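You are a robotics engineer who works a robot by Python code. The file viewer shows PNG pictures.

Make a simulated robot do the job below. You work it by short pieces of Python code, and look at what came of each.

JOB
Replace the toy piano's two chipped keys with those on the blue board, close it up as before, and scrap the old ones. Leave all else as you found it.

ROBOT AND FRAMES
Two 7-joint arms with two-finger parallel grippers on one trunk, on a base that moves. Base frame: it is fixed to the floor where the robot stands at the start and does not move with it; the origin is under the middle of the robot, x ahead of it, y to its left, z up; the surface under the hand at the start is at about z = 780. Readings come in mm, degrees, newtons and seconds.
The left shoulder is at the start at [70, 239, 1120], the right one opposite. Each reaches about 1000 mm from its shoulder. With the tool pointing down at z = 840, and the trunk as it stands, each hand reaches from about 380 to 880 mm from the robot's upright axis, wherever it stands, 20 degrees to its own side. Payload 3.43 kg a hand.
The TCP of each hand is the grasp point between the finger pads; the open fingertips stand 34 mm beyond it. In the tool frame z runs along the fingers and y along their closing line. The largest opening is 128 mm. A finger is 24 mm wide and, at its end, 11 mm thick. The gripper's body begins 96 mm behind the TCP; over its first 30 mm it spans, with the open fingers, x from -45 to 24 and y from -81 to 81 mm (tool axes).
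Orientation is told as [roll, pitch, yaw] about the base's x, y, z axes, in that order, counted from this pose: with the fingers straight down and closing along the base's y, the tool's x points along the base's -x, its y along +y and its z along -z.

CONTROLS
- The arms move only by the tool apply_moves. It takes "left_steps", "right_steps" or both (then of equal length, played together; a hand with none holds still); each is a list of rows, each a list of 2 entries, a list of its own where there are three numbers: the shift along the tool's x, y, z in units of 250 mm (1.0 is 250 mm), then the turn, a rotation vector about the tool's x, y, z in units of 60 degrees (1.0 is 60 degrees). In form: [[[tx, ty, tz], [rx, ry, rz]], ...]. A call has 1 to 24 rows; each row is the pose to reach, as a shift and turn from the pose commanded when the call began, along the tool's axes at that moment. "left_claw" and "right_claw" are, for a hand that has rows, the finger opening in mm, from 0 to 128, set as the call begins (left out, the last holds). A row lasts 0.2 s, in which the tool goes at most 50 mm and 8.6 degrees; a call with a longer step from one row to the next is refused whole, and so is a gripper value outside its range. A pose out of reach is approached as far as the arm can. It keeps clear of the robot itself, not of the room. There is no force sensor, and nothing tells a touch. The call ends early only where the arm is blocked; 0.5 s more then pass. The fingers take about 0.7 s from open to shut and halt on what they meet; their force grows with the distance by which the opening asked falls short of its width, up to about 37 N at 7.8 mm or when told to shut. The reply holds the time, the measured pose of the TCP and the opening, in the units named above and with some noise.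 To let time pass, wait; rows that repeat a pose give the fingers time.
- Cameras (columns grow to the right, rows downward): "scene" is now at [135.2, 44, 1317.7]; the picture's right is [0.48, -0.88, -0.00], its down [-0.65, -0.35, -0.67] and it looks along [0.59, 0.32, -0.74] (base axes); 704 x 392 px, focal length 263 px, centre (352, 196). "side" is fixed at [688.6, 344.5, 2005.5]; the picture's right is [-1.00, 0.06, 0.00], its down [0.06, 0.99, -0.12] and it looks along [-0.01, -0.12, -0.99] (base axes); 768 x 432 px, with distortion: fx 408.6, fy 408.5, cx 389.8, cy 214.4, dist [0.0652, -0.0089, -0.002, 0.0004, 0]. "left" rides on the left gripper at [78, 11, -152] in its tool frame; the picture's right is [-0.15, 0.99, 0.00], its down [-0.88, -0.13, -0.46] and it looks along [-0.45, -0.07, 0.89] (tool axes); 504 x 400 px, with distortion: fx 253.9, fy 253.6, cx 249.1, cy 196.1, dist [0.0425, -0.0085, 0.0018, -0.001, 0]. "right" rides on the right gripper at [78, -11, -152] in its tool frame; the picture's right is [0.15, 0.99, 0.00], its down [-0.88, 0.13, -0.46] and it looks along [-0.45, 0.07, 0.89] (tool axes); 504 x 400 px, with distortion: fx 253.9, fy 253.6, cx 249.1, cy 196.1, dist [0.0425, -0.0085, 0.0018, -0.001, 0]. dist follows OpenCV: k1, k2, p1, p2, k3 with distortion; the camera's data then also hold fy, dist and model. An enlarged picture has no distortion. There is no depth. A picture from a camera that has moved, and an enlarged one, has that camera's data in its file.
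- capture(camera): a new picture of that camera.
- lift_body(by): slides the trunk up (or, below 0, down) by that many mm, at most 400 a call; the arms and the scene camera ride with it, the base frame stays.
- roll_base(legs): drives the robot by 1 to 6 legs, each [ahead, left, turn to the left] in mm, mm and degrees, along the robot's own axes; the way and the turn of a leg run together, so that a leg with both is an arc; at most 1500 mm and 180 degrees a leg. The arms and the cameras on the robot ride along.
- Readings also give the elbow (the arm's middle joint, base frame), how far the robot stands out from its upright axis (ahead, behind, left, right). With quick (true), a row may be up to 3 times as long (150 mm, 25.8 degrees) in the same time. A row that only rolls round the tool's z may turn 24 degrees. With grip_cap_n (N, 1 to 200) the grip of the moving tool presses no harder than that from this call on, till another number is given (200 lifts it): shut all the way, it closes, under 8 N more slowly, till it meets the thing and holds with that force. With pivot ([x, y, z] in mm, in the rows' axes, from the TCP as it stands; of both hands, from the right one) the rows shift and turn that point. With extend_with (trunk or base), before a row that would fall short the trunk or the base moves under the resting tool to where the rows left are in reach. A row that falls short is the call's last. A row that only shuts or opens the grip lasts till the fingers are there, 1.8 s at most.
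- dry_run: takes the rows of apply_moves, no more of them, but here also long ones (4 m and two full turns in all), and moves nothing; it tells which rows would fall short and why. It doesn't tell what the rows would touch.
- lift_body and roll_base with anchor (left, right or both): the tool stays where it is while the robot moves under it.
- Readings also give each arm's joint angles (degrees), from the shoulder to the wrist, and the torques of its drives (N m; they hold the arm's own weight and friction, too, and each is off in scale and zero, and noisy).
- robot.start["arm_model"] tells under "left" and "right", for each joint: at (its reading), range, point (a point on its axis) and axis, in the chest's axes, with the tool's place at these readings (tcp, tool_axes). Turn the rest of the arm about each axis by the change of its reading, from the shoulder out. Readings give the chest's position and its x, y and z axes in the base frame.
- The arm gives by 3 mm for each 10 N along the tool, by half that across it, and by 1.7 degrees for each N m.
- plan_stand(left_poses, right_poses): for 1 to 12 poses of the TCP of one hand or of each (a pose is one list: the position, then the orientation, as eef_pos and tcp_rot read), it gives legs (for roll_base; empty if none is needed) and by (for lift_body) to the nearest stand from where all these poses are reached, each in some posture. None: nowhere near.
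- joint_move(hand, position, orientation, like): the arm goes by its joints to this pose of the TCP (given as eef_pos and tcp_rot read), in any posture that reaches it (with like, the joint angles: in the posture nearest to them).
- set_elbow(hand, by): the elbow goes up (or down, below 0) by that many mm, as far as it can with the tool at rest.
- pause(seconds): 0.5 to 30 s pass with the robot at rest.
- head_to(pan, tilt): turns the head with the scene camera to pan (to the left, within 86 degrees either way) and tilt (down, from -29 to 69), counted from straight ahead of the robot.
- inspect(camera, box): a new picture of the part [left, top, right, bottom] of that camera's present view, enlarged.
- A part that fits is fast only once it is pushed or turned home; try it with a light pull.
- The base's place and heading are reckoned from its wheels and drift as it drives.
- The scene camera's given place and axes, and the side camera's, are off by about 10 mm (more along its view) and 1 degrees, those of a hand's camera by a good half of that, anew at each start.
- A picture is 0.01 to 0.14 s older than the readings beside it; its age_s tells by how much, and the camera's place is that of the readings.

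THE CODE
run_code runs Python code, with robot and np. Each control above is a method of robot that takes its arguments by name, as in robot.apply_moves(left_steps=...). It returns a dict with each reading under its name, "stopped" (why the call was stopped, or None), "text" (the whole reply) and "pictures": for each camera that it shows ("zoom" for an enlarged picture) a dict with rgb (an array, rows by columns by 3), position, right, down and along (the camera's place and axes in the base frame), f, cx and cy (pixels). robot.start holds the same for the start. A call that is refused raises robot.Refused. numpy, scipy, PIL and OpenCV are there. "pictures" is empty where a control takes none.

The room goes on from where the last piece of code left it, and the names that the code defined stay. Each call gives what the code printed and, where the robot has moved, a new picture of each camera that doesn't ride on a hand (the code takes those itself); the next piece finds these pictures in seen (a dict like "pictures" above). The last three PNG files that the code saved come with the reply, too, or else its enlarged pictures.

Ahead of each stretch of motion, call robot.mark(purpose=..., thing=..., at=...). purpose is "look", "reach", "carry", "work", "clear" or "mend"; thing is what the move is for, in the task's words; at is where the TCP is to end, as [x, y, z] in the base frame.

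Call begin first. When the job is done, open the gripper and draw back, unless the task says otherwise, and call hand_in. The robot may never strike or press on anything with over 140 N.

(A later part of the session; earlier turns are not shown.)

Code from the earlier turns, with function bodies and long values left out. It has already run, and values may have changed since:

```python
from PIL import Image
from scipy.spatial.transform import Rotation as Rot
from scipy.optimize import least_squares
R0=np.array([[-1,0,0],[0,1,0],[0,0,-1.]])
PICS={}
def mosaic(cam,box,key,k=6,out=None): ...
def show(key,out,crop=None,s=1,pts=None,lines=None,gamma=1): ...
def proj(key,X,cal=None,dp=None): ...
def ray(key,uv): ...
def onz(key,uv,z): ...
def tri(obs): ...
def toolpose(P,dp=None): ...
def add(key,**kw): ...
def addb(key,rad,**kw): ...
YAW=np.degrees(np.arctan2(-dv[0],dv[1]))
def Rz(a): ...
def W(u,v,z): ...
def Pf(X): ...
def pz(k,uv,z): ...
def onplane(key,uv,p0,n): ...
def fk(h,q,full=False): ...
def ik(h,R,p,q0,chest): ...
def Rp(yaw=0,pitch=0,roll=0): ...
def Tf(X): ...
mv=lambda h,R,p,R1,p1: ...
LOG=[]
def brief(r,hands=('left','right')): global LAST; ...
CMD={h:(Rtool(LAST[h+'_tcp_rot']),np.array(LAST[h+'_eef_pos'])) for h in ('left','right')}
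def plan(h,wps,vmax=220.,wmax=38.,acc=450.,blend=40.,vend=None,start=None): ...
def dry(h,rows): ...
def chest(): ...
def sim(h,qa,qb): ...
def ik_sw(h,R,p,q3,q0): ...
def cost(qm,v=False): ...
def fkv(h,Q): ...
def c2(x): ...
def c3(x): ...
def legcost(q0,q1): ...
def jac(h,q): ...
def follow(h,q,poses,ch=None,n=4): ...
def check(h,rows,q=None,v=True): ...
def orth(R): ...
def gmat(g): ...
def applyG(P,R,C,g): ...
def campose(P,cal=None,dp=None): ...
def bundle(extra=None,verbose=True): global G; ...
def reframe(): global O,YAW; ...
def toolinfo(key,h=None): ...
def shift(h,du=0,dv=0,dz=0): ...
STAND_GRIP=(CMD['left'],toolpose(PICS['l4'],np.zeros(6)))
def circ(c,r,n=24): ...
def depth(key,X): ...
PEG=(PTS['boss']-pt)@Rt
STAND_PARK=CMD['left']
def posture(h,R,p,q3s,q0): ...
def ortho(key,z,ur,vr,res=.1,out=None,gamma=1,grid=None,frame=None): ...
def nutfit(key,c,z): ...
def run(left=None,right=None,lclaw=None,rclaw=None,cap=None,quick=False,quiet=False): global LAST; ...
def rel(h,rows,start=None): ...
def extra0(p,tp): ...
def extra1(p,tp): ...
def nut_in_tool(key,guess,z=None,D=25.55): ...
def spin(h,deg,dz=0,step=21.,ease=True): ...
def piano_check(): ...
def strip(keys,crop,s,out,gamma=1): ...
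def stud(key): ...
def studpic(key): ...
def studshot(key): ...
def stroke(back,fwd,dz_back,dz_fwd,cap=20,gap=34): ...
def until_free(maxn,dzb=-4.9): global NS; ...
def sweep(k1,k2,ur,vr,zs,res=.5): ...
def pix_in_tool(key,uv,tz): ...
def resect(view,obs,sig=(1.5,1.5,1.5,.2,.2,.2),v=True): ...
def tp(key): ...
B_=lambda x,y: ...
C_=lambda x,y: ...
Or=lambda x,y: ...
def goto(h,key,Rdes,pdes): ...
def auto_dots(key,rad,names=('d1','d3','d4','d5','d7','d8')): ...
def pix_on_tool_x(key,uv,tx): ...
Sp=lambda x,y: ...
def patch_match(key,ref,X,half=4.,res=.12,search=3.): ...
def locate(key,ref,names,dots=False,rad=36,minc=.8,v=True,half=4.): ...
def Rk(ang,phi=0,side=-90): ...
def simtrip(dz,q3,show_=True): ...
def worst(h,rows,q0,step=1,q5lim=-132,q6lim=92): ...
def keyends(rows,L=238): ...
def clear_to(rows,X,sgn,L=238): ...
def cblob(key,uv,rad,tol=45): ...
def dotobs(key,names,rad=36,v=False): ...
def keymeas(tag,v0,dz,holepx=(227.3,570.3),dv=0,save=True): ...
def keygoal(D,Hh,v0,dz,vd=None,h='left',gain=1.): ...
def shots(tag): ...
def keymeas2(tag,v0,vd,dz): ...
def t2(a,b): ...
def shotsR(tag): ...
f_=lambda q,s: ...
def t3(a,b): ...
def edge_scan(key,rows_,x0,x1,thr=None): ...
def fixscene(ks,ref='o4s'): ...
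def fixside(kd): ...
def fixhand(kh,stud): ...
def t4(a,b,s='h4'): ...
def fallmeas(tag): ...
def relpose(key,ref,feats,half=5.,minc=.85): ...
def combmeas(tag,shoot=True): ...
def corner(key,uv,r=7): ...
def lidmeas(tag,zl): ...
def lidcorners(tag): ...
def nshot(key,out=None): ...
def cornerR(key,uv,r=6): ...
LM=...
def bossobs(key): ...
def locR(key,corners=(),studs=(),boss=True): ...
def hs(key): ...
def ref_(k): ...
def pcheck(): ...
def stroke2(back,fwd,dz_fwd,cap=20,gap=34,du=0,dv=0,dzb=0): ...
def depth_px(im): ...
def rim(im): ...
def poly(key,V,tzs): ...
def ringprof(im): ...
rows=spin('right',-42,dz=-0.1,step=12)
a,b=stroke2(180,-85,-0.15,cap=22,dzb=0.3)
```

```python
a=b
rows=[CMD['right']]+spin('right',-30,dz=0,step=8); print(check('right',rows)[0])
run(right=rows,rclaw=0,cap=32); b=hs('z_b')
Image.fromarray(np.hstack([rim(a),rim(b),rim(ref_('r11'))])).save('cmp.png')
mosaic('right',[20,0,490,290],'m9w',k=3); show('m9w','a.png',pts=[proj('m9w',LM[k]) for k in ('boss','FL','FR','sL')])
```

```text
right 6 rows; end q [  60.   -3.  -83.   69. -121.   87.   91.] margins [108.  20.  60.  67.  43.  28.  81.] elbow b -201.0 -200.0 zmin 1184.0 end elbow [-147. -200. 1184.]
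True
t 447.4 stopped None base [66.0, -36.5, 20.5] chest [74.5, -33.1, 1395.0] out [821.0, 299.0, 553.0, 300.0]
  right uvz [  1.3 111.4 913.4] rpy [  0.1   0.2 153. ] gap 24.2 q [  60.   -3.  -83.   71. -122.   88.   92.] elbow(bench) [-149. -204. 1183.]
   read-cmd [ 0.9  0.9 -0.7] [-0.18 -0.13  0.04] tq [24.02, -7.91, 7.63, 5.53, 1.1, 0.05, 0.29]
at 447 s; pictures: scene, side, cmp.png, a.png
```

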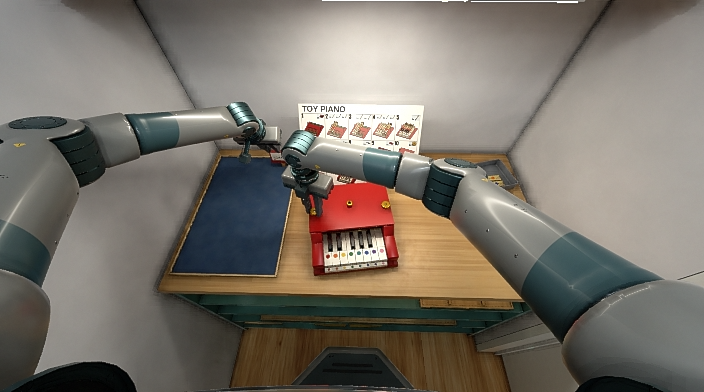

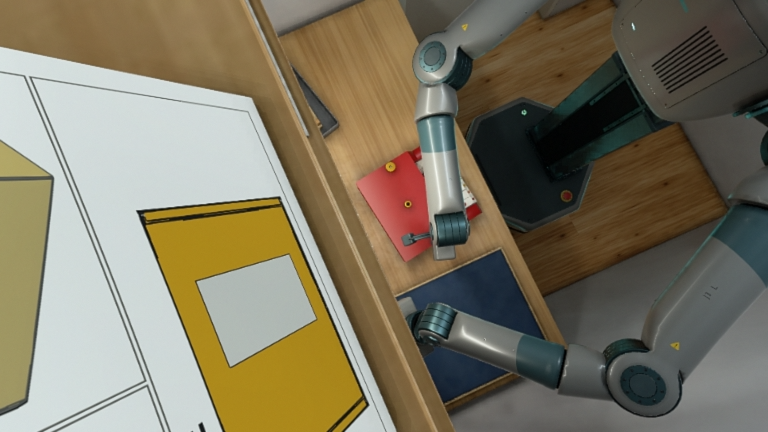

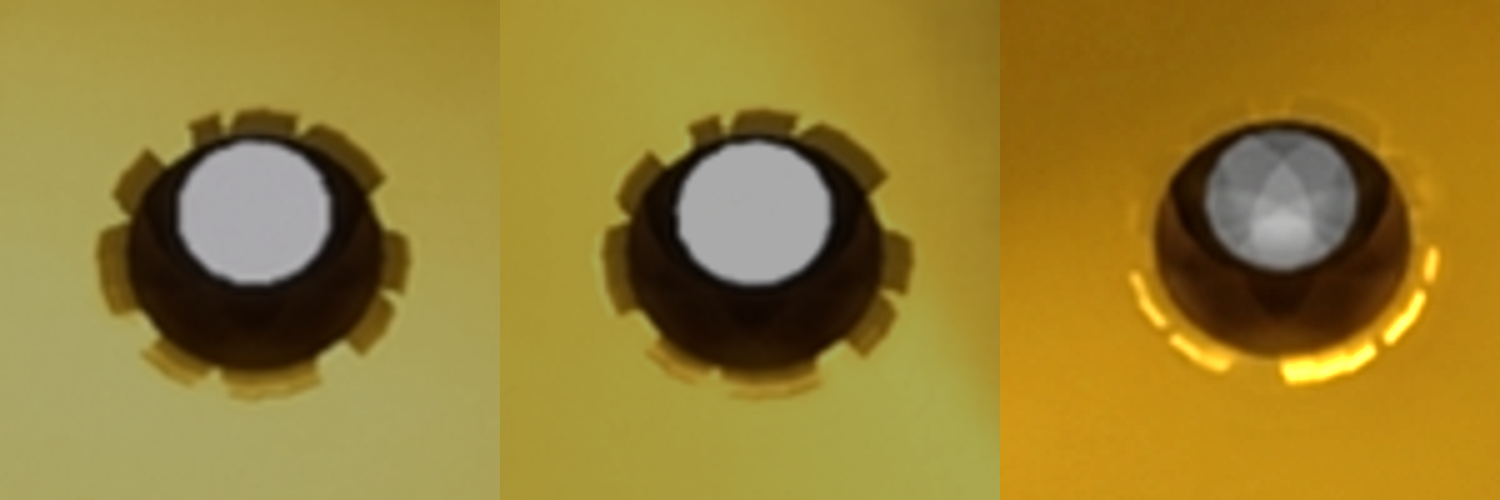

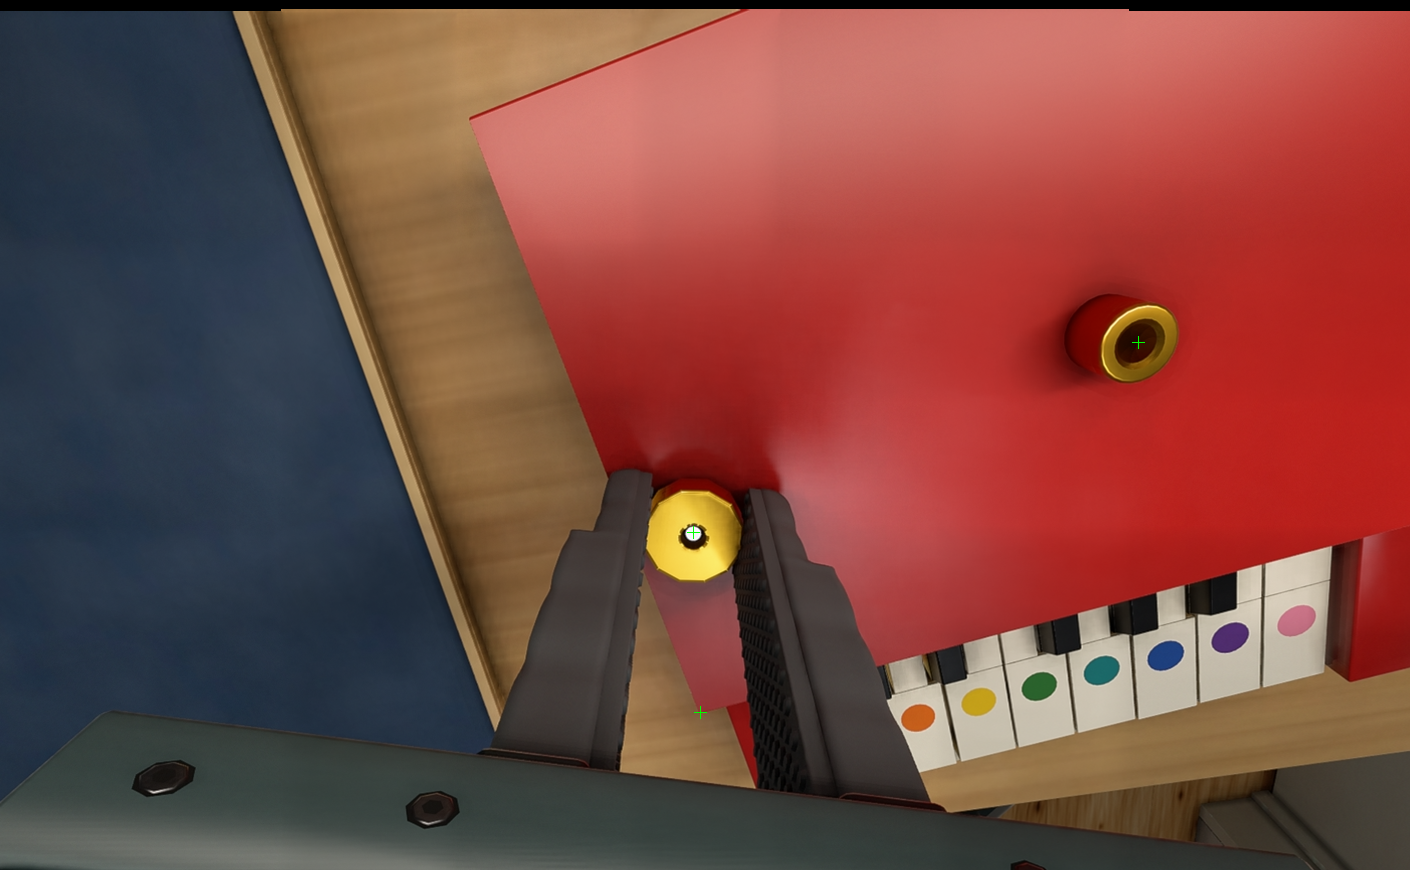

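```python
a=b
rows=spin('right',-25,dz=0,step=7); print(check('right',rows)[0])
run(right=rows); b=hs('z_b')
Image.fromarray(np.hstack([rim(a),rim(b),rim(ref_('r11'))])).save('cmp.png')
mosaic('right',[20,0,490,290],'m9w',k=3); show('m9w','a.png',pts=[proj('m9w',LM[k]) for k in ('boss','FL','FR','sL','BL')])
```

```text
right 5 rows; end q [  58.   -4.  -79.   69. -125.   89.  114.] margins [111.  19.  65.  67.  39.  26.  58.] elbow b -200.0 -198.0 zmin 1172.0 end elbow [-154. -198. 1172.]
True
t 448.9 stopped None base [66.0, -36.5, 20.5] chest [73.9, -33.3, 1395.0] out [821.0, 299.0, 552.0, 301.0]
  right uvz [  0.6 111.2 914.4] rpy [  0.    0.1 128.5] gap 24.2 q [  58.   -3.  -80.   71. -125.   90.  115.] elbow(bench) [-152. -200. 1171.]
   read-cmd [0.2 0.7 0.3] [-0.08 -0.06  0.54] tq [24.86, -6.93, 7.85, 5.74, 0.45, -0.39, 0.37]
at 449 s; pictures: scene, side, cmp.png, a.png
```

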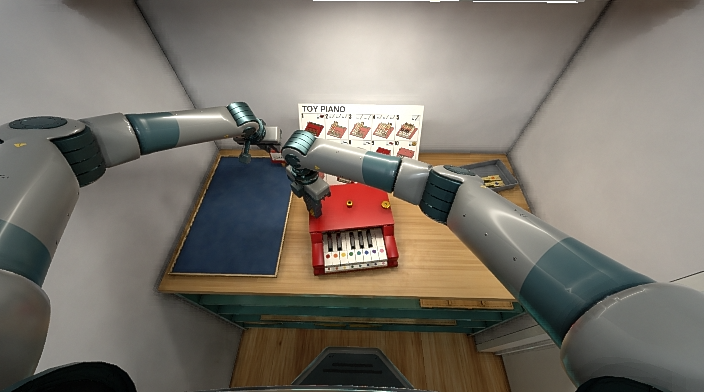

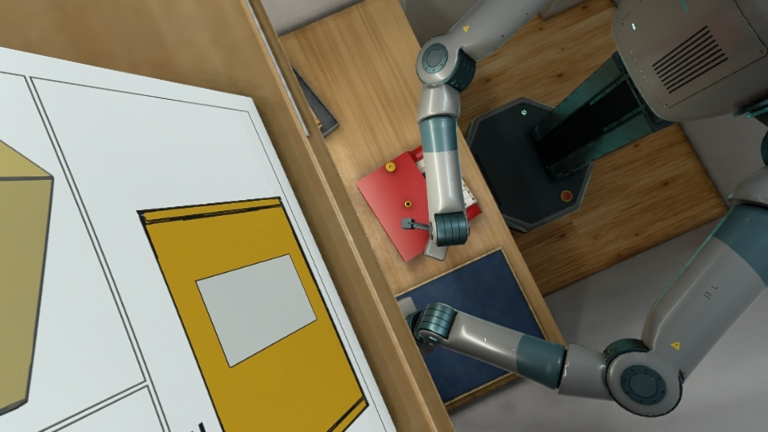

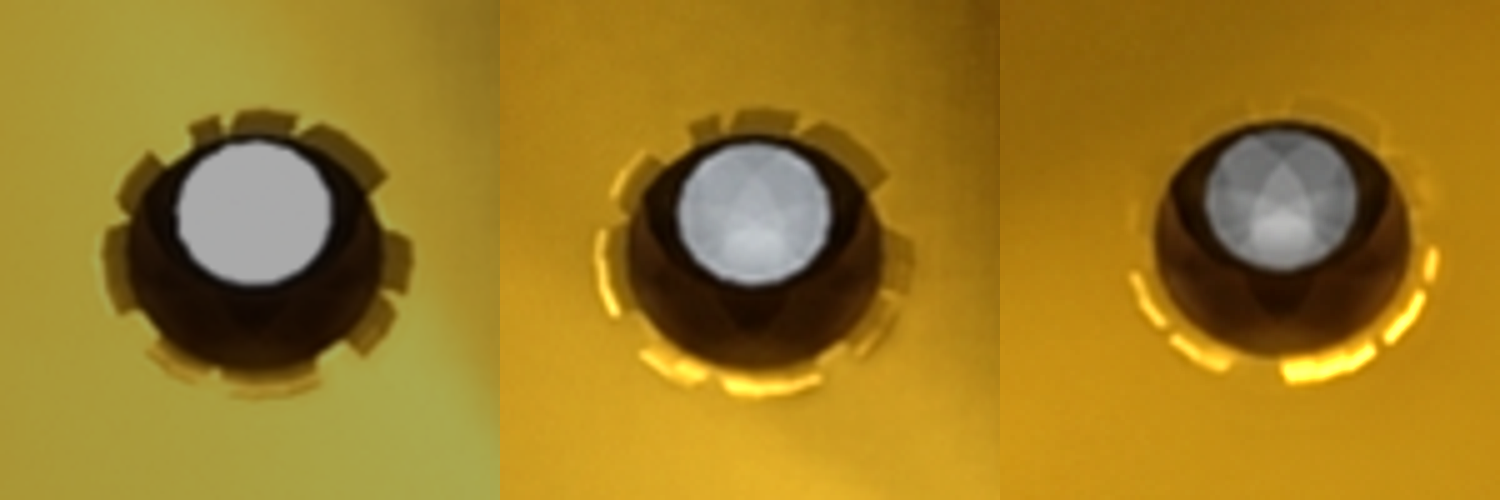

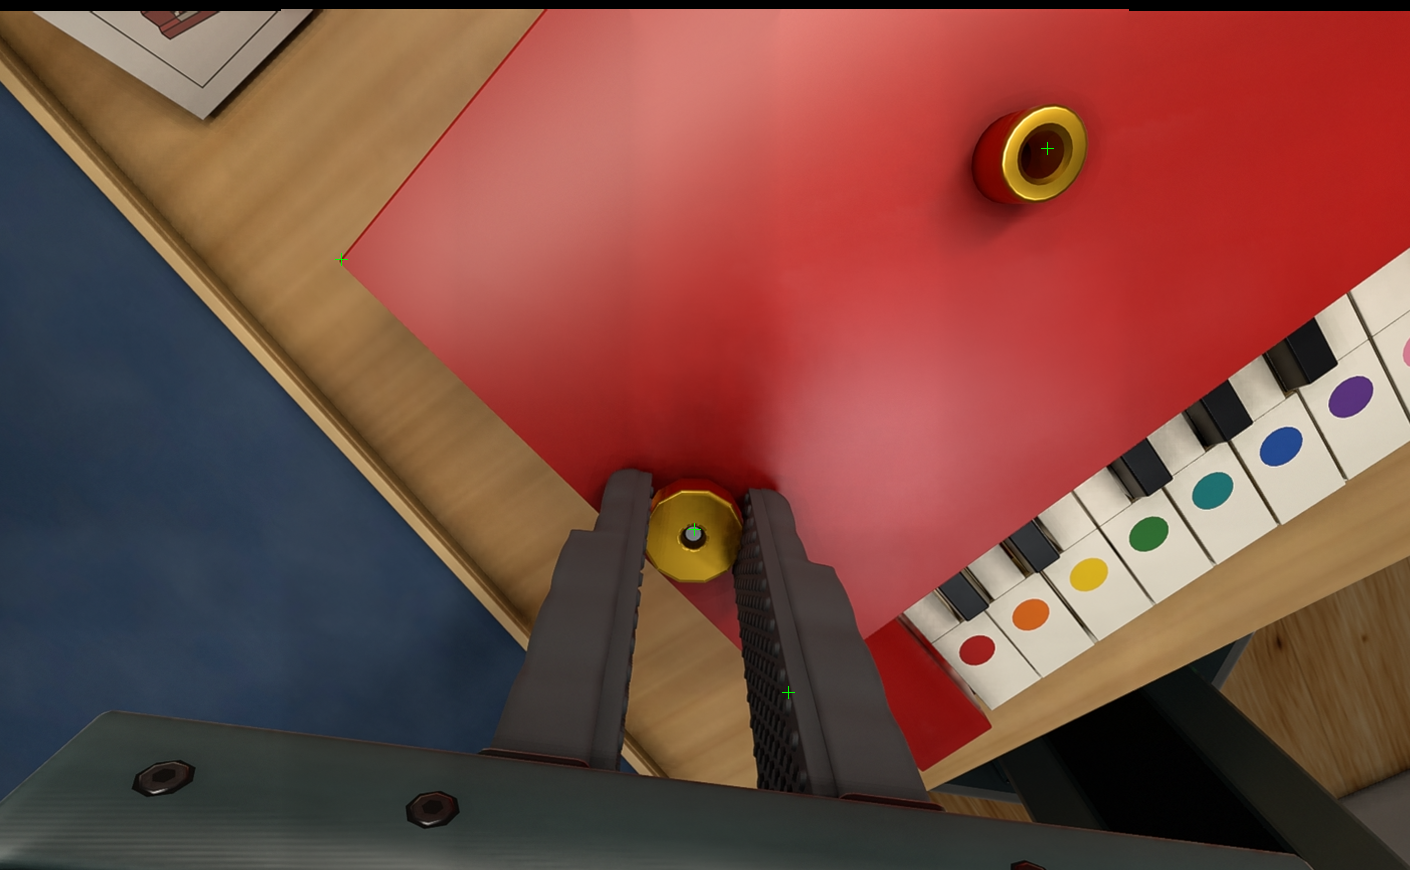

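```python
mosaic('left',[20,0,490,290],'l20',k=3,out='a.png'); show('l8','b.png'); 
print(PICS['l8']['rgb'].shape,PICS['l8']['f'],PICS['l8']['cx'],PICS['l8']['cy'])
for k in ('l4','l5','l8','l20'):
    P=PICS[k]; Rt,pt=toolpose(P); print(k,P['rgb'].shape,P['f'],round(P['cx']),round(P['cy']),Pf(pt).round(1),Rot.from_matrix(Rz(-YAW)@Rt@R0.T).as_euler('xyz',degrees=True).round(1))
print(STAND_PARK,Pf(STAND_PARK[1]),STAND_GRIP,Pf(STAND_GRIP[1]),PEG)
print([k for k in PICS if k.startswith('l')])
mosaic('scene',[225,120,325,190],'sS',k=6,out='c.png')
```

```text
(600, 800, 3) 1015.6 396.4 424.4
l4 (600, 800, 3) 1015.6 396 424 [ 11.1  -0.7 941.4] [  0.1 -30.1  -0.1]
l5 (720, 800, 3) 1015.6 396 544 [ 11.7   1.4 973. ] [  0.2 -30.2  -0. ]
l8 (600, 800, 3) 1015.6 396 424 [293.4 237.2 855.8] [ -0.3 -30.2  -7.6]
l20 (870, 1410, 3) 761.7 687 588 [241.2 246.5 947.6] [ -0.2 -29.9  -7.7]
Traceback (most recent call last):
  File "code211", line 5, in <module>
    print(STAND_PARK,Pf(STAND_PARK[1]),STAND_GRIP,Pf(STAND_GRIP[1]),PEG)
                                                  ~~^^^^^^^^^^^^^^^
  File "code11", line 9, in Pf
    def Pf(X): return (np.asarray(X)-O)@Rz(YAW)
                       ~~~~~~~~~~^^^
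ValueError: setting an array element with a sequence. The requested array has an inhomogeneous shape after 2 dimensions. The detected shape was (2, 3) + inhomogeneous part.
at 449 s; pictures: a.png, b.png
```

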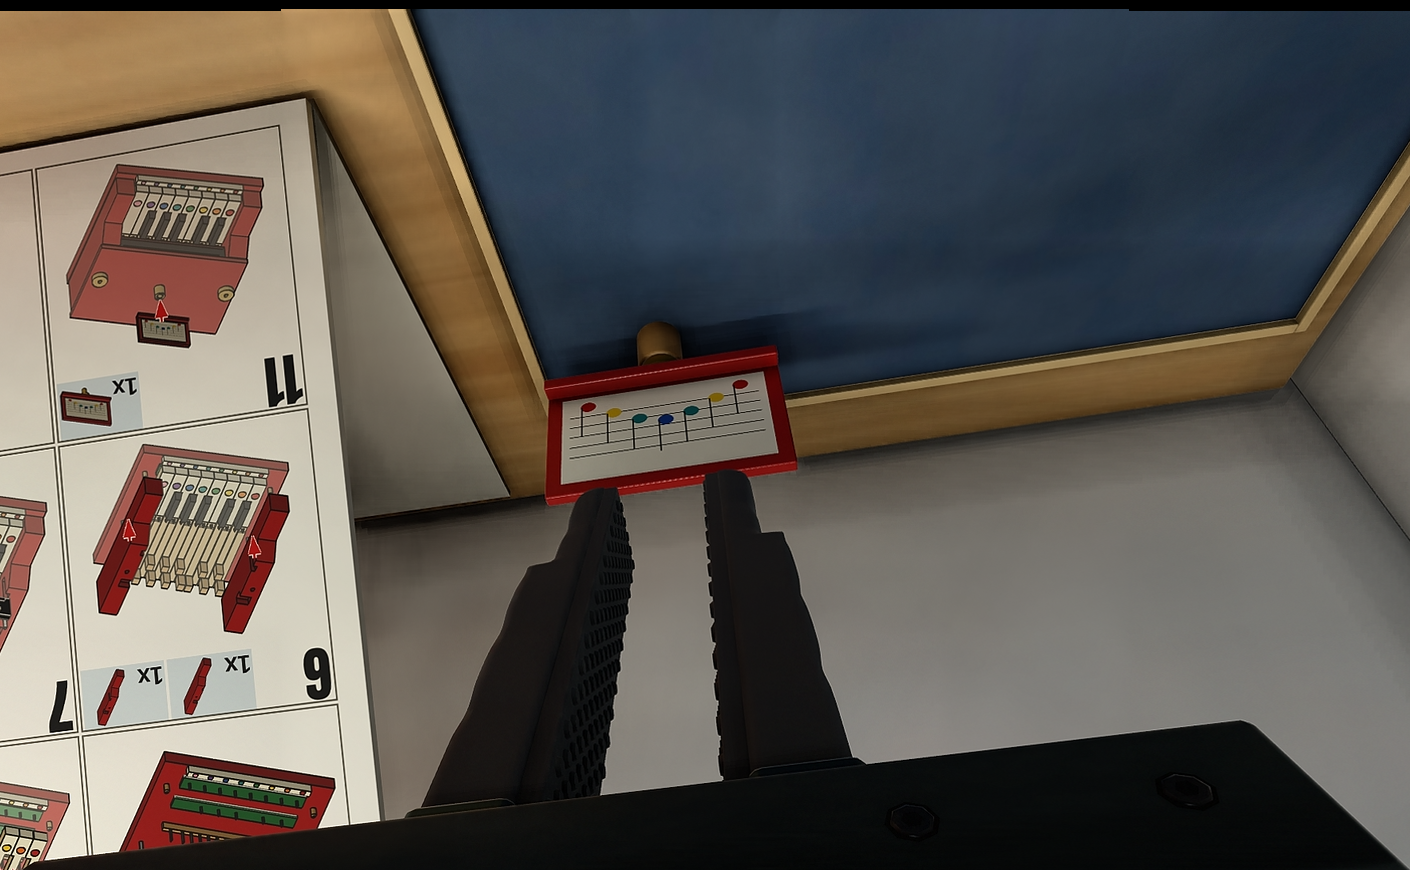

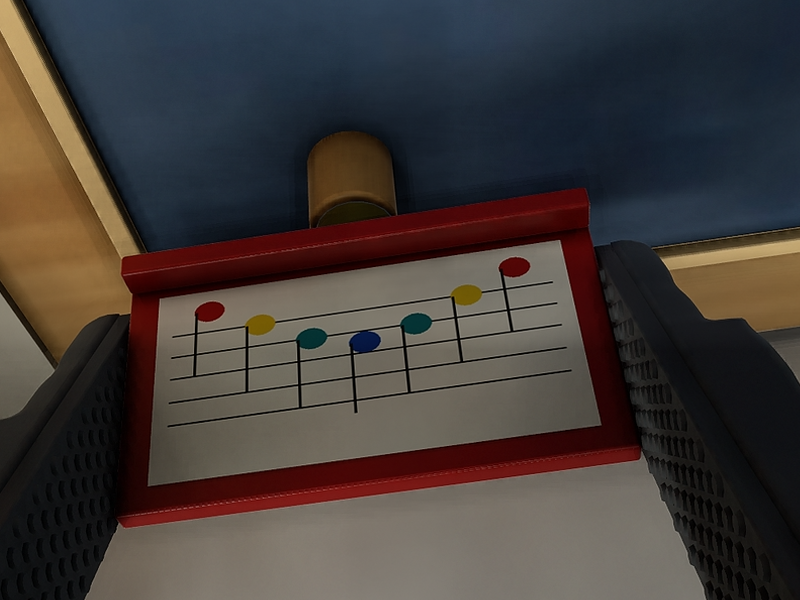

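```python
print(Pf(STAND_PARK[1]),STAND_GRIP,PEG)
for dz in (0,-40,-80):
    # emulate a lowered trunk by raising the targets
    up=np.array([0,0,-dz]); st=(CMD['left'][0],CMD['left'][1])
    r1=plan('left',[(Rp(-8,30),W(262,244,895)+up,20),(Rp(-8,30),W(291.6,240.4,853.2)+up)],start=st)
    ok,Q,E=check('left',r1); print(dz,ok,'q4 min',Q[:,3].min().round())
    r2=plan('left',[(Rp(-8,30),W(291.6,240.4,895)+up,10),(Rp(-6,30),W(235,240,950)+up,30),(Rp(-2,30),W(110,130,995)+up,40),(Rp(0,30),W(11,3,975)+up,20),(Rp(0,30),W(11,3,940)+up)],start=r1[-1])
    ok,Q,E=check('left',r2,q=Q[-1]); print(dz,ok,'q5',Q[:,4].min().round(),'q6',Q[:,5].max().round())
```

```text
[294.37399331 238.67198548 853.1749832 ] ((array([[-0.76246271, -0.47420195,  0.44020805],
       [-0.41067094,  0.8804161 ,  0.23710098],
       [-0.5       ,  0.        , -0.8660254 ]]), array([624.15569549, 190.61008049, 939.5       ])), (array([[-0.76346448, -0.47078574,  0.44213434],
       [-0.40649486,  0.88224614,  0.23749458],
       [-0.50188037,  0.00159334, -0.86493558]]), array([623.83329208, 189.00106826, 941.35893487]))) [17.73908588 -0.90605457 46.45067565]
left 5 rows; end q [  65.   22.  -98.   41. -111.   35. -146.] margins [98. 45. 47. 39. 40. 69. 26.] elbow b 355.0 446.0 zmin 1220.0 end elbow [-149.  355. 1220.]
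0 True q4 min 41.0
left 14 rows; end q [  67.   17. -101.  102. -145.   84.  -77.] margins [96. 40. 46. 38. 19. 29. 27.] elbow b 315.0 452.0 zmin 1226.0 end elbow [-133.  315. 1227.]
0 True q5 -145.0 q6 86.0
left 5 rows; end q [  69.   26.  -99.   50. -114.   39. -141.] margins [97. 49. 47. 48. 40. 69. 31.] elbow b 382.0 446.0 zmin 1246.0 end elbow [-148.  382. 1246.]
-40 True q4 min 50.0
left 14 rows; end q [  72.   17. -101.  106. -141.   86.  -76.] margins [92. 40. 46. 35. 23. 27. 32.] elbow b 318.0 461.0 zmin 1251.0 end elbow [-123.  318. 1257.]
-40 True q5 -141.0 q6 88.0
left 5 rows; end q [  72.   29.  -98.   56. -115.   42. -138.] margins [95. 52. 48. 54. 41. 68. 34.] elbow b 401.0 449.0 zmin 1270.0 end elbow [-148.  401. 1270.]
-80 True q4 min 56.0
left 14 rows; end q [  76.   18. -101.  109. -137.   88.  -75.] margins [88. 41. 46. 33. 27. 25. 34.] elbow b 320.0 468.0 zmin 1275.0 end elbow [-114.  320. 1288.]
-80 True q5 -137.0 q6 90.0
at 449 s; pictures: none, as the robot has not moved
```

```python
print([k for k in PICS if k.startswith('l')])
show('l4','a.png'); show('l5','b.png')
print([(l['t'],l['left_finger_gap']) for l in LOG[:25]])
```

```text
['l0', 'l1', 'l2', 'l3', 'l4', 'l5', 'l6', 'l7', 'l8', 'lid0', 'lid1', 'l20']
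[(5.0, 127.9), (8.4, 127.9), (9.9, 127.9), (15.4, 127.9), (21.3, 116.1), (22.7, 104.0), (23.6, 89.7), (25.0, 89.4), (28.6, 89.4), (29.5, 89.4), (30.6, 89.4), (32.7, 104.6), (36.6, 104.6), (37.6, 104.6), (38.6, 104.6), (40.6, 104.6), (43.3, 104.6), (43.6, 104.6), (47.8, 104.6), (48.7, 104.6), (52.5, 104.6), (56.7, 104.6), (57.7, 104.6), (61.4, 104.6), (65.6, 104.6)]
at 449 s; pictures: a.png, b.png
```

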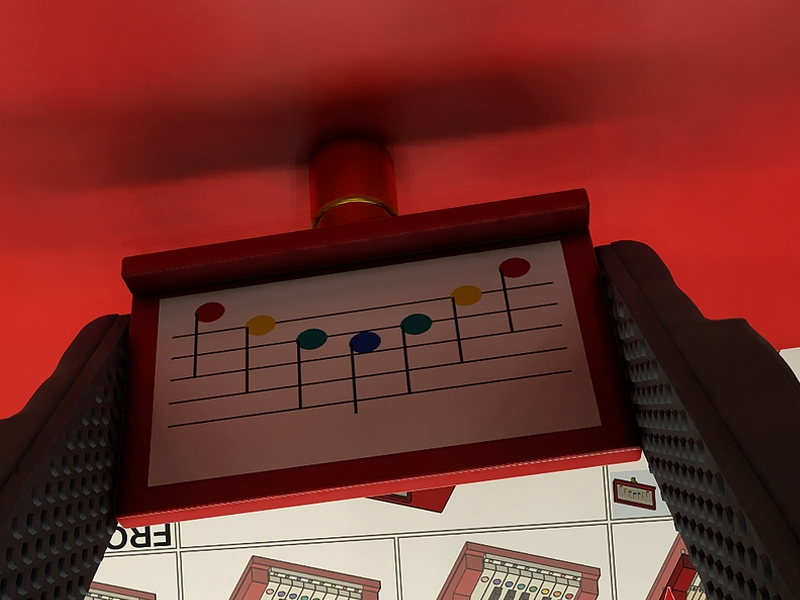

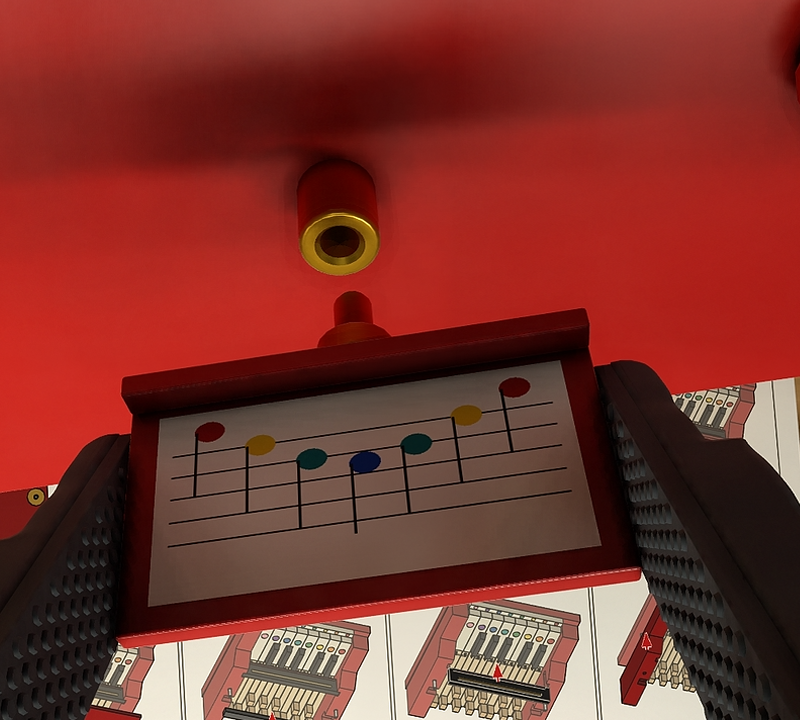

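```python
def pix_on_y(key,uv,y):
    C,d=ray(key,uv); Rt,pt=toolpose(PICS[key]); c=(C-pt)@Rt; e=d@Rt; return c+e*(y-c[1])/e[1]
for nm,uvL,uvR in (('top front',(117,518),(639,447)),('ledge front top',(122,274),(587,203)),('ledge front bottom',(122,257),(587,188)),('plate/ledge',(132,296),(590,230))):
    best=None
    for y0 in np.arange(-3,3,.05):
        A=pix_on_y('l8',uvL,y0-45); B=pix_on_y('l8',uvR,y0+45); e=np.linalg.norm((A-B)[[0,2]])
        if best is None or e<best[0]: best=(round(e,2),round(y0,2),A.round(1),B.round(1))
    print(nm,best)
d8=[cblob('l8',uv,26,tol=28)[0] for uv in [(210,311),(261,324),(313,338),(366,341),(417,323),(467,294),(515,266)]]
d20=[cblob('l20',uv,14,tol=30)[0] for uv in [(589,407),(614,412),(640,418),(666,419),(692,410),(717,397),(741,384)]]
print(np.round(d8,1),np.round(d20,1))
Rt8,pt8=toolpose(PICS['l8'])
for a_,b_ in zip(d8,d20): print(((tri([('l8',a_),('l20',b_)])-pt8)@Rt8).round(1))
```

```text
top front (np.float64(0.31), np.float64(-0.1), array([-10. , -45.1,  -8.5]), array([-9.7, 44.9, -8.3]))
ledge front top (np.float64(0.35), np.float64(-0.1), array([ 21.3, -45.1,  30.7]), array([21.6, 44.9, 30.9]))
ledge front bottom (np.float64(0.12), np.float64(0.3), array([ 24.1, -44.7,  32.4]), array([24. , 45.3, 32.3]))
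plate/ledge (np.float64(0.26), np.float64(0.25), array([ 16.3, -44.8,  31.9]), array([16. , 45.2, 31.7]))
[[209.6 311.1]
 [260.1 324.3]
 [311.4 338.1]
 [364.8 341.2]
 [415.9 323.2]
 [466.4 294.4]
 [514.3 266.6]] [[588.1 406.8]
 [613.7 412.2]
 [639.3 418. ]
 [665.5 418.7]
 [690.8 410.2]
 [716.  396.8]
 [740.  383.8]]
[ 12.4 -29.2  27.3]
[  9.7 -19.3  23.3]
[ 7.  -9.7 19.6]
[ 5.7  0.2 17.4]
[ 6.8  9.9 19.9]
[ 9.3 20.  24.5]
[11.8 29.7 29. ]
at 449 s; pictures: none, as the robot has not moved
```

```python
def pix_on_plane(key,uv,p0,n):
    C,d=ray(key,uv); Rt,pt=toolpose(PICS[key]); c=(C-pt)@Rt; e=d@Rt; return c+e*((p0-c)@n)/(e@n)
nS=np.array([40.2,0,-26.2]); nS/=np.linalg.norm(nS); p0S=np.array([-9.85,0,-8.4])+0.3*nS
SD=np.array([pix_on_plane('l8',uv,p0S,nS) for uv in d8]); print(SD.round(1))
SC=np.array([pix_on_plane('l8',uv,p0S,nS) for uv in [(160,298),(560,239),(601,426),(148,486)]]); print(SC.round(1))
def stand_in_tool(key,pts,uvs,x0=np.zeros(6),sig=(50,50,50,1,1,1)):
    Rt,pt=toolpose(PICS[key])
    def f(x):
        X=pt+(Rot.from_rotvec(np.radians(x[3:])).apply(pts)+x[:3])@Rt.T
        return np.r_[(proj(key,X)-uvs).ravel(),(x-x0)/np.array(sig)*.5]
    s=least_squares(f,x0); print('stand in tool',s.x.round(2),'res',np.abs(s.fun[:-6]).max().round(2)); return s.x
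x=stand_in_tool('l20',SD,np.array(d20),x0=np.array([0,0,100,0,0,0.]),sig=(50,50,50,.3,.3,.3))
Rt,pt=toolpose(PICS['l20']); tgt=pt+Rt@x[:3]; print('true target',Pf(tgt).round(1),'cmd',Pf(CMD['left'][1]+tgt-pt).round(1),'old cmd',Pf(STAND_PARK[1]).round(1))
```

```text
[[ 12.9 -28.9  26. ]
 [ 10.3 -19.1  21.9]
 [  7.6  -9.4  17.9]
 [  6.3   0.4  15.8]
 [  7.6  10.2  17.9]
 [ 10.3  20.2  22. ]
 [ 12.9  29.8  26. ]]
[[ 15.6 -38.9  30.1]
 [ 15.6  39.3  30.2]
 [ -6.9  39.4  -4.4]
 [ -6.8 -39.7  -4.3]]
stand in tool [ -1.31  -2.27 109.06  -0.03  -0.05   0.09] res 0.24
true target [295.9 236.4 853.7] cmd [294.7 235.9 853.2] old cmd [294.4 238.7 853.2]
at 449 s; pictures: none, as the robot has not moved
```

```python
robot.mark(purpose='reach',thing='music stand',at=W(294.5,237.0,853.2).round(1).tolist())
R_,p_=CMD['right']
rr=[CMD['right']]+plan('right',[(R_,shift('right',dz=50),14),(Rp(110),W(-25,-60,990),50),(Rp(90),W(-70,-280,1000))],vmax=260)
ok,Q,E=check('right',rr); assert ok
ll=[CMD['left']]+plan('left',[(Rp(-8,30),W(283,238.5,873),8,100),(Rp(-8,30),W(294.5,237.0,853.2),None,45)],acc=300)
ok,Q,E=check('left',ll); assert ok
dry('left',ll); dry('right',rr)
```

```text
right 13 rows; end q [  52.   45.  -62.  107. -115.   97.  136.] margins [110.  19.  68.  37.  39.  15.  36.] elbow b -541.0 -198.0 zmin 1173.0 end elbow [-252. -541. 1210.]
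left 10 rows; end q [  65.   21.  -98.   40. -111.   35. -147.] margins [97. 44. 47. 38. 40. 68. 25.] elbow b 348.0 451.0 zmin 1219.0 end elbow [-147.  348. 1219.]
left 10 every row is in reach
right 13 every row is in reach
at 449 s; pictures: scene, side
```

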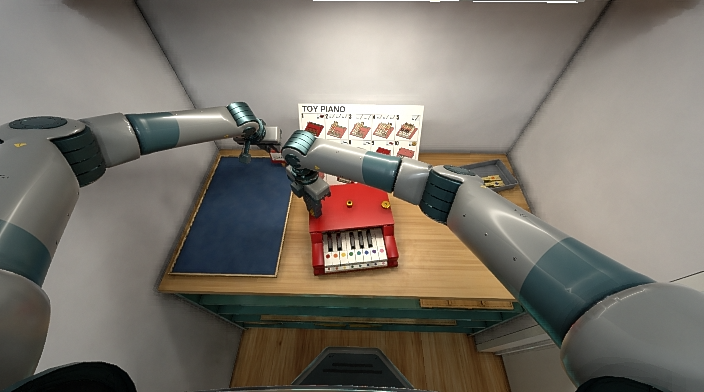

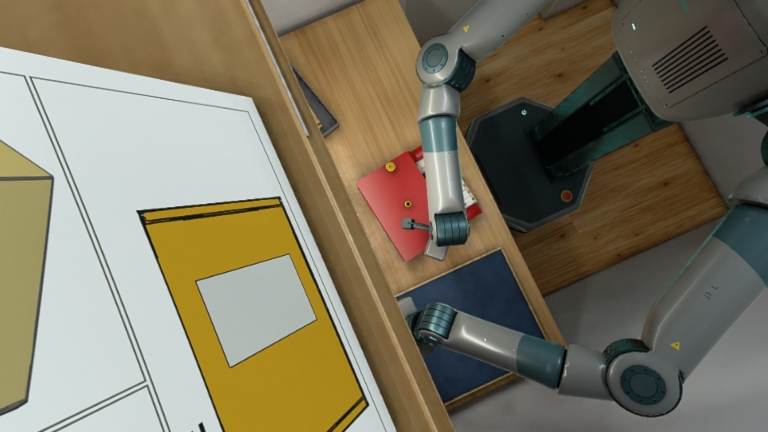

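```python
rr=[CMD['right']]*2+plan('right',[(R_,shift('right',dz=50),14),(Rp(125),W(-10,-60,982),50),(Rp(120),W(-25,-270,985))],vmax=260)
ok,Q,E=check('right',rr); assert ok and E[:,1].min()>-525
ll=[CMD['left']]+ll
run(left=ll,right=rr,lclaw=104,rclaw=45)
def lshot(key,box=(149,90,349,240),out='a.png'):
    mosaic('left',list(box),key,k=4,out=out)
lshot('l21'); print(PICS['l21']['cx'],PICS['l21']['cy']); pcheck()
```

```text
right 14 rows; end q [  58.   41.  -69.   98. -114.   92.  104.] margins [110.  19.  68.  46.  39.  18.  55.] elbow b -516.0 -198.0 zmin 1173.0 end elbow [-220. -516. 1223.]
t 453.8 stopped None base [66.0, -36.5, 20.5] chest [74.6, -35.4, 1394.7] out [875.0, 299.0, 449.0, 582.0]
  left uvz [293.2 237.8 852.3] rpy [  0.1 -30.1  -8. ] gap 103.8 q [  66.   23.  -98.   43. -113.   35. -144.] elbow(bench) [-151.  357. 1221.]
  right uvz [ -22.8 -266.2  985.3] rpy [ -0.1  -0.1 120.3] gap 45.5 q [  58.   41.  -68.   99. -114.   92.  104.] elbow(bench) [-220. -518. 1222.]
   read-cmd [-1.3  0.8 -0.9] [ 0.07 -0.11  0.09] tq [28.52, 2.61, 3.55, 1.05, -0.57, -0.32, 0.06]
   read-cmd [2.2 3.8 0.3] [ 0.14 -0.04  0.34] tq [25.18, 5.13, 8.96, 3.35, -0.06, 0.07, 0.1]
400.4 424.4
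piano dots moved [[0.02, -0.02], [-0.03, -0.13], [0.02, -0.07], [0.04, -0.1], [0.05, -0.13], [0.08, -0.14]]
at 454 s; pictures: scene, side, a.png
```

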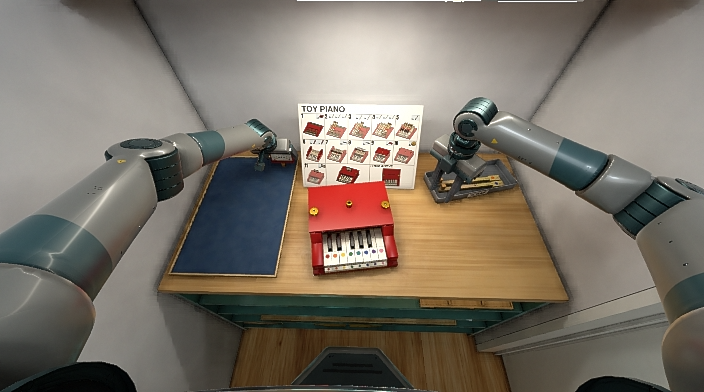

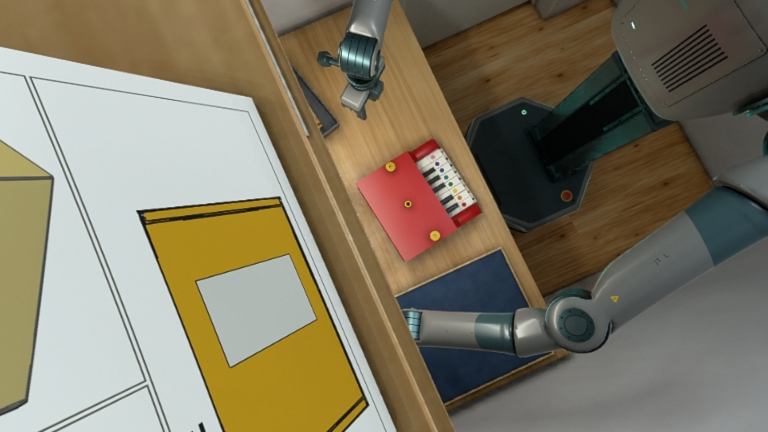

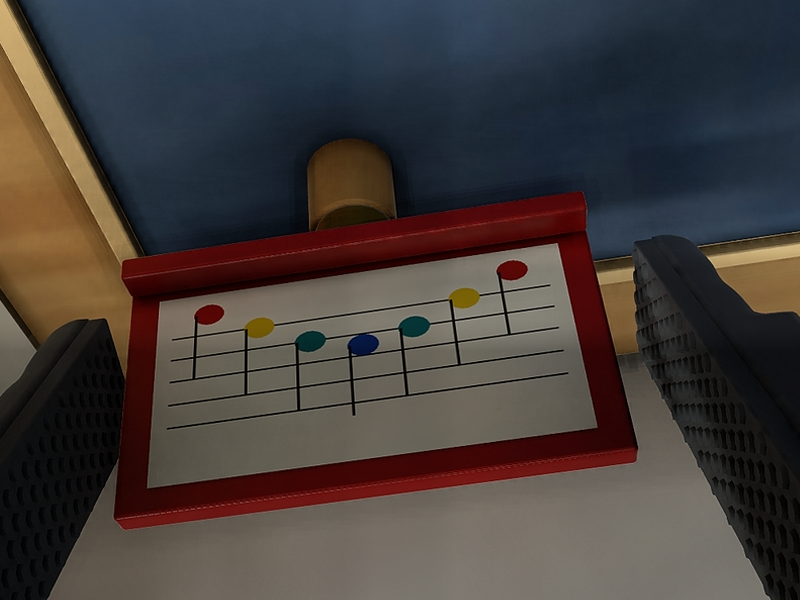

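```python
def sdots(key,x0=np.zeros(6),rad=26):
    Rt,pt=toolpose(PICS[key]); X=pt+(Rot.from_rotvec(np.radians(x0[3:])).apply(SD)+x0[:3])@Rt.T
    return np.array([cblob(key,proj(key,x),rad,tol=28)[0] for x in X])
x=stand_in_tool('l21',SD,sdots('l21'),sig=(50,50,50,.5,.5,.5))
```

```text
stand in tool [-0.72 -1.22  0.81 -0.07 -0.03 -0.05] res 0.15
at 454 s; pictures: none, as the robot has not moved
```

```python
R_,p_=CMD['left']; p1=p_+R_@np.array([-0.4,-0.5,0.5])
run(left=[(R_,(p_+p1)/2),(R_,p1),(R_,p1)],lclaw=0,cap=24)
lshot('l22',out=None); x22=stand_in_tool('l22',SD,sdots('l22'),sig=(50,50,50,1,1,1))
assert 86<LAST['left_finger_gap']<92
robot.mark(purpose='carry',thing='music stand',at=W(12,1.5,939.5).round(1).tolist())
run(left=plan('left',[(R_,shift('left',dz=28))],vmax=45,acc=150))
lshot('l23'); x23=stand_in_tool('l23',SD,sdots('l23'),sig=(50,50,50,1,1,1))
```

```text
t 454.9 stopped None base [66.0, -36.5, 20.5] chest [74.3, -35.7, 1394.7] out [875.0, 299.0, 447.0, 583.0]
  left uvz [293.5 237.6 852.7] rpy [  0.1 -29.9  -8. ] gap 89.3 q [  66.   23.  -98.   43. -112.   35. -145.] elbow(bench) [-152.  357. 1220.]
   read-cmd [-1.5  1.2 -0.3] [0.1  0.09 0.09] tq [27.25, 1.2, 3.85, 1.05, -0.38, -0.3, 0.03]
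stand in tool [-0.43 -0.01  1.07  0.21 -0.18 -0.28] res 0.06
t 456.6 stopped None base [66.0, -36.5, 20.5] chest [74.6, -35.3, 1394.7] out [875.0, 299.0, 468.0, 582.0]
  left uvz [293.7 237.5 881.3] rpy [  0.1 -29.9  -8. ] gap 89.3 q [  68.   25.  -98.   49. -115.   38. -141.] elbow(bench) [-149.  376. 1241.]
   read-cmd [-1.3  1.1  0.3] [0.1  0.09 0.09] tq [29.3, 2.07, 4.4, 0.63, -0.54, -0.44, 0.18]
stand in tool [-0.42 -0.02  1.04  0.16 -0.2  -0.29] res 0.05
at 457 s; pictures: scene, side, a.png
```

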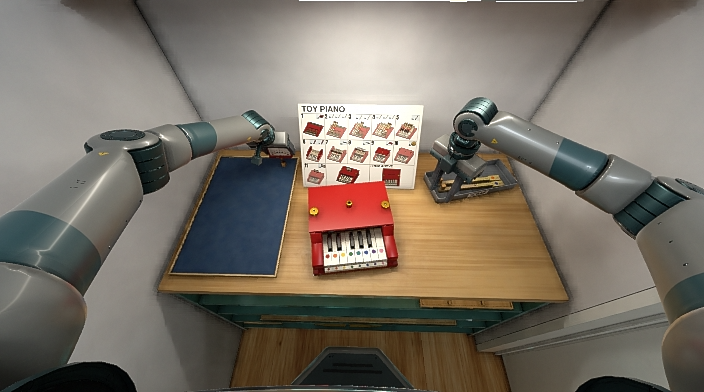

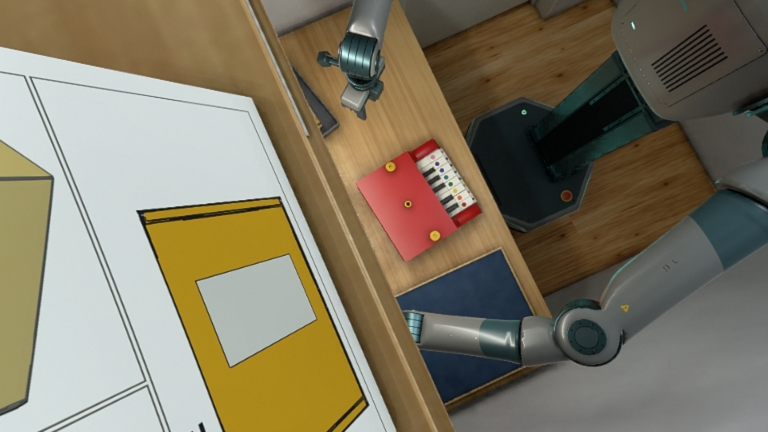

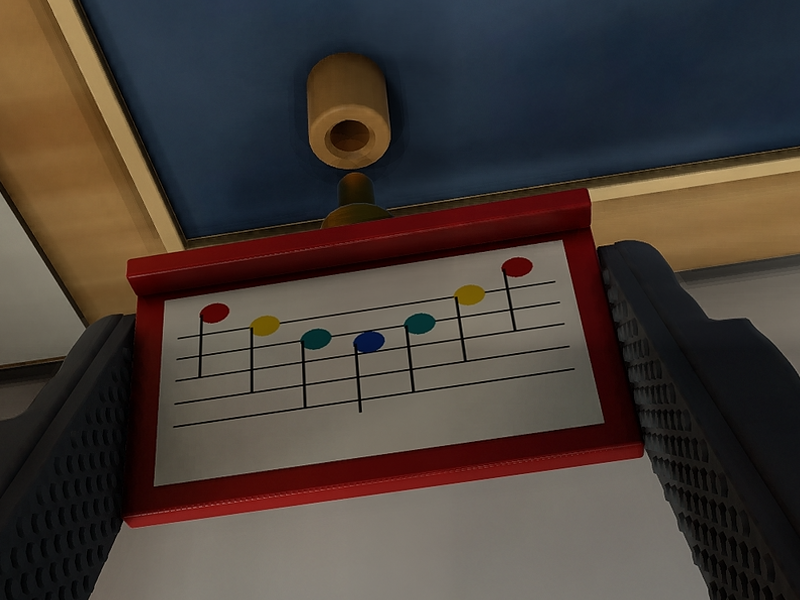

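```python
Rc,pc=chest()
wps=[(Rp(-8,30),W(280,238,928),25),(Rp(-6,30),W(195,215,978),45),(Rp(-2,30),W(70,65,992),40),(Rp(0,30),W(12.5,1.8,984),14),(Rp(0,30),W(12.5,1.8,961),None,50)]
rows=plan('left',wps,vmax=200,acc=350); ok,Q,E=check('left',rows); print(ok)
for r,q,e in zip(rows,Q,E): print(Pf(r[1]).round(),q.round(),e.round())
dry('left',rows)
worst('left',rows,LAST['left_joint angles'],step=2)
```

```text
left 16 rows; end q [  69.   17. -100.  104. -144.   85.  -77.] margins [95. 40. 47. 38. 20. 28. 30.] elbow b 316.0 456.0 zmin 1239.0 end elbow [-130.  316. 1239.]
True
[293. 237. 887.] [  68.   25.  -98.   48. -114.   38. -142.] [-147.  372. 1242.]
[287. 237. 905.] [  70.   27.  -99.   53. -116.   40. -138.] [-149.  389. 1254.]
[272. 236. 930.] [  72.   31.  -99.   62. -119.   43. -132.] [-155.  413. 1272.]
[241. 228. 951.] [  74.   35. -100.   74. -125.   48. -123.] [-165.  438. 1286.]
[210. 216. 968.] [  75.   37. -100.   83. -129.   53. -116.] [-172.  453. 1294.]
[180. 195. 979.] [  75.   38. -100.   90. -132.   58. -109.] [-173.  456. 1297.]
[155. 167. 982.] [  75.   36.  -99.   94. -135.   63. -103.] [-167.  446. 1294.]
[131. 138. 985.] [  74.   34.  -99.   98. -137.   67.  -98.] [-160.  431. 1289.]
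[106. 109. 988.] [  74.   31.  -99.  101. -138.   72.  -93.] [-151.  413. 1284.]
[ 82.  79. 990.] [  73.   28.  -99.  103. -139.   76.  -89.] [-143.  392. 1278.]
[ 57.  51. 990.] [  73.   24.  -99.  105. -140.   80.  -84.] [-135.  368. 1270.]
[ 33.  24. 987.] [  72.   21.  -99.  106. -141.   84.  -80.] [-129.  342. 1260.]
[ 17.   7. 984.] [  71.   18.  -99.  106. -142.   86.  -78.] [-126.  324. 1253.]
[ 13.   2. 976.] [  70.   18. -100.  106. -142.   87.  -77.] [-127.  318. 1248.]
[ 12.   2. 967.] [  69.   17. -100.  105. -143.   86.  -77.] [-128.  317. 1242.]
[ 13.   2. 961.] [  69.   17. -100.  104. -144.   85.  -77.] [-130.  316. 1239.]
left 16 every row is in reach
[293. 237. 887.] eq [ -70. -130.   48.  367.    0. -151.] max b 373.0
[272. 236. 930.] eq [ -75. -130.   53.  411.    0. -141.] max b 415.0
[210. 216. 968.] eq [ -90. -132.   57.  455.    0. -120.] max b 455.0
[155. 167. 982.] eq [ -10. -164.   90.  327.   17. -151.] max b 448.0
[106. 109. 988.] eq [ -10. -164.   96.  322.   29. -138.] max b 416.0
[ 57.  51. 990.] eq [ -10. -164.  101.  306.   40. -126.] max b 371.0
[ 17.   7. 984.] eq [ -10. -164.  104.  285.   49. -115.] max b 328.0
[ 12.   2. 967.] eq [ -10. -164.  102.  285.   51. -114.] max b 321.0
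at 457 s; pictures: scene, side
```

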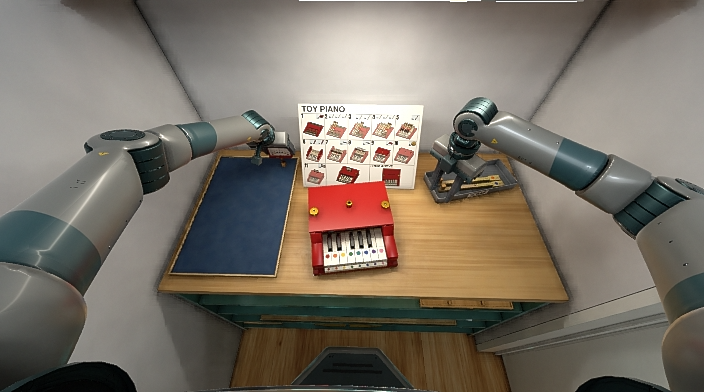

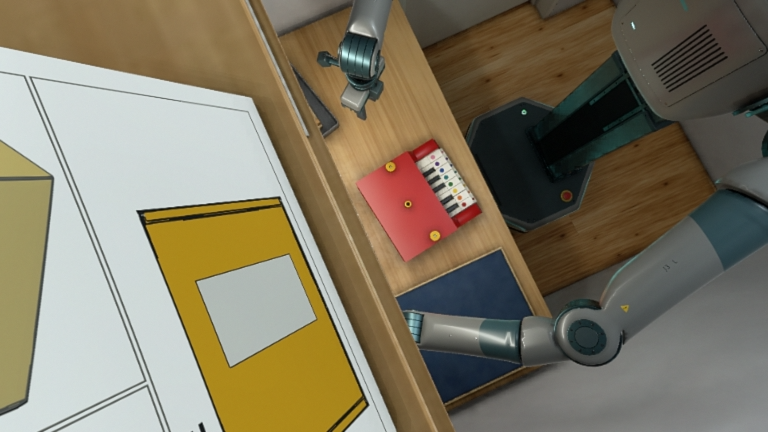

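```python
run(left=rows)
lshot('l24',box=(149,60,349,240)); x24=stand_in_tool('l24',SD,sdots('l24'),sig=(50,50,50,1,1,1))
mosaic('left',[20,0,490,290],'l24w',k=3); show('l24w','b.png',pts=[proj('l24w',LM[k]) for k in ('boss','FL','FR','sL','sR','BL','BR')])
```

```text
t 460.8 stopped None base [66.0, -36.5, 20.5] chest [74.2, -36.6, 1395.0] out [681.0, 299.0, 399.0, 583.0]
  left uvz [ 10.1   1.3 960.7] rpy [  0.  -30.1  -0.3] gap 89.3 q [  69.   17. -100.  105. -144.   86.  -77.] elbow(bench) [-131.  315. 1240.]
   read-cmd [-2.4 -0.5 -0.3] [-0.   -0.1  -0.26] tq [22.69, 0.32, 5.86, 3.35, -0.99, 0.05, 0.12]
stand in tool [-0.38 -0.07  1.17  0.07 -0.05 -0.31] res 0.06
at 461 s; pictures: scene, side, a.png, b.png
```

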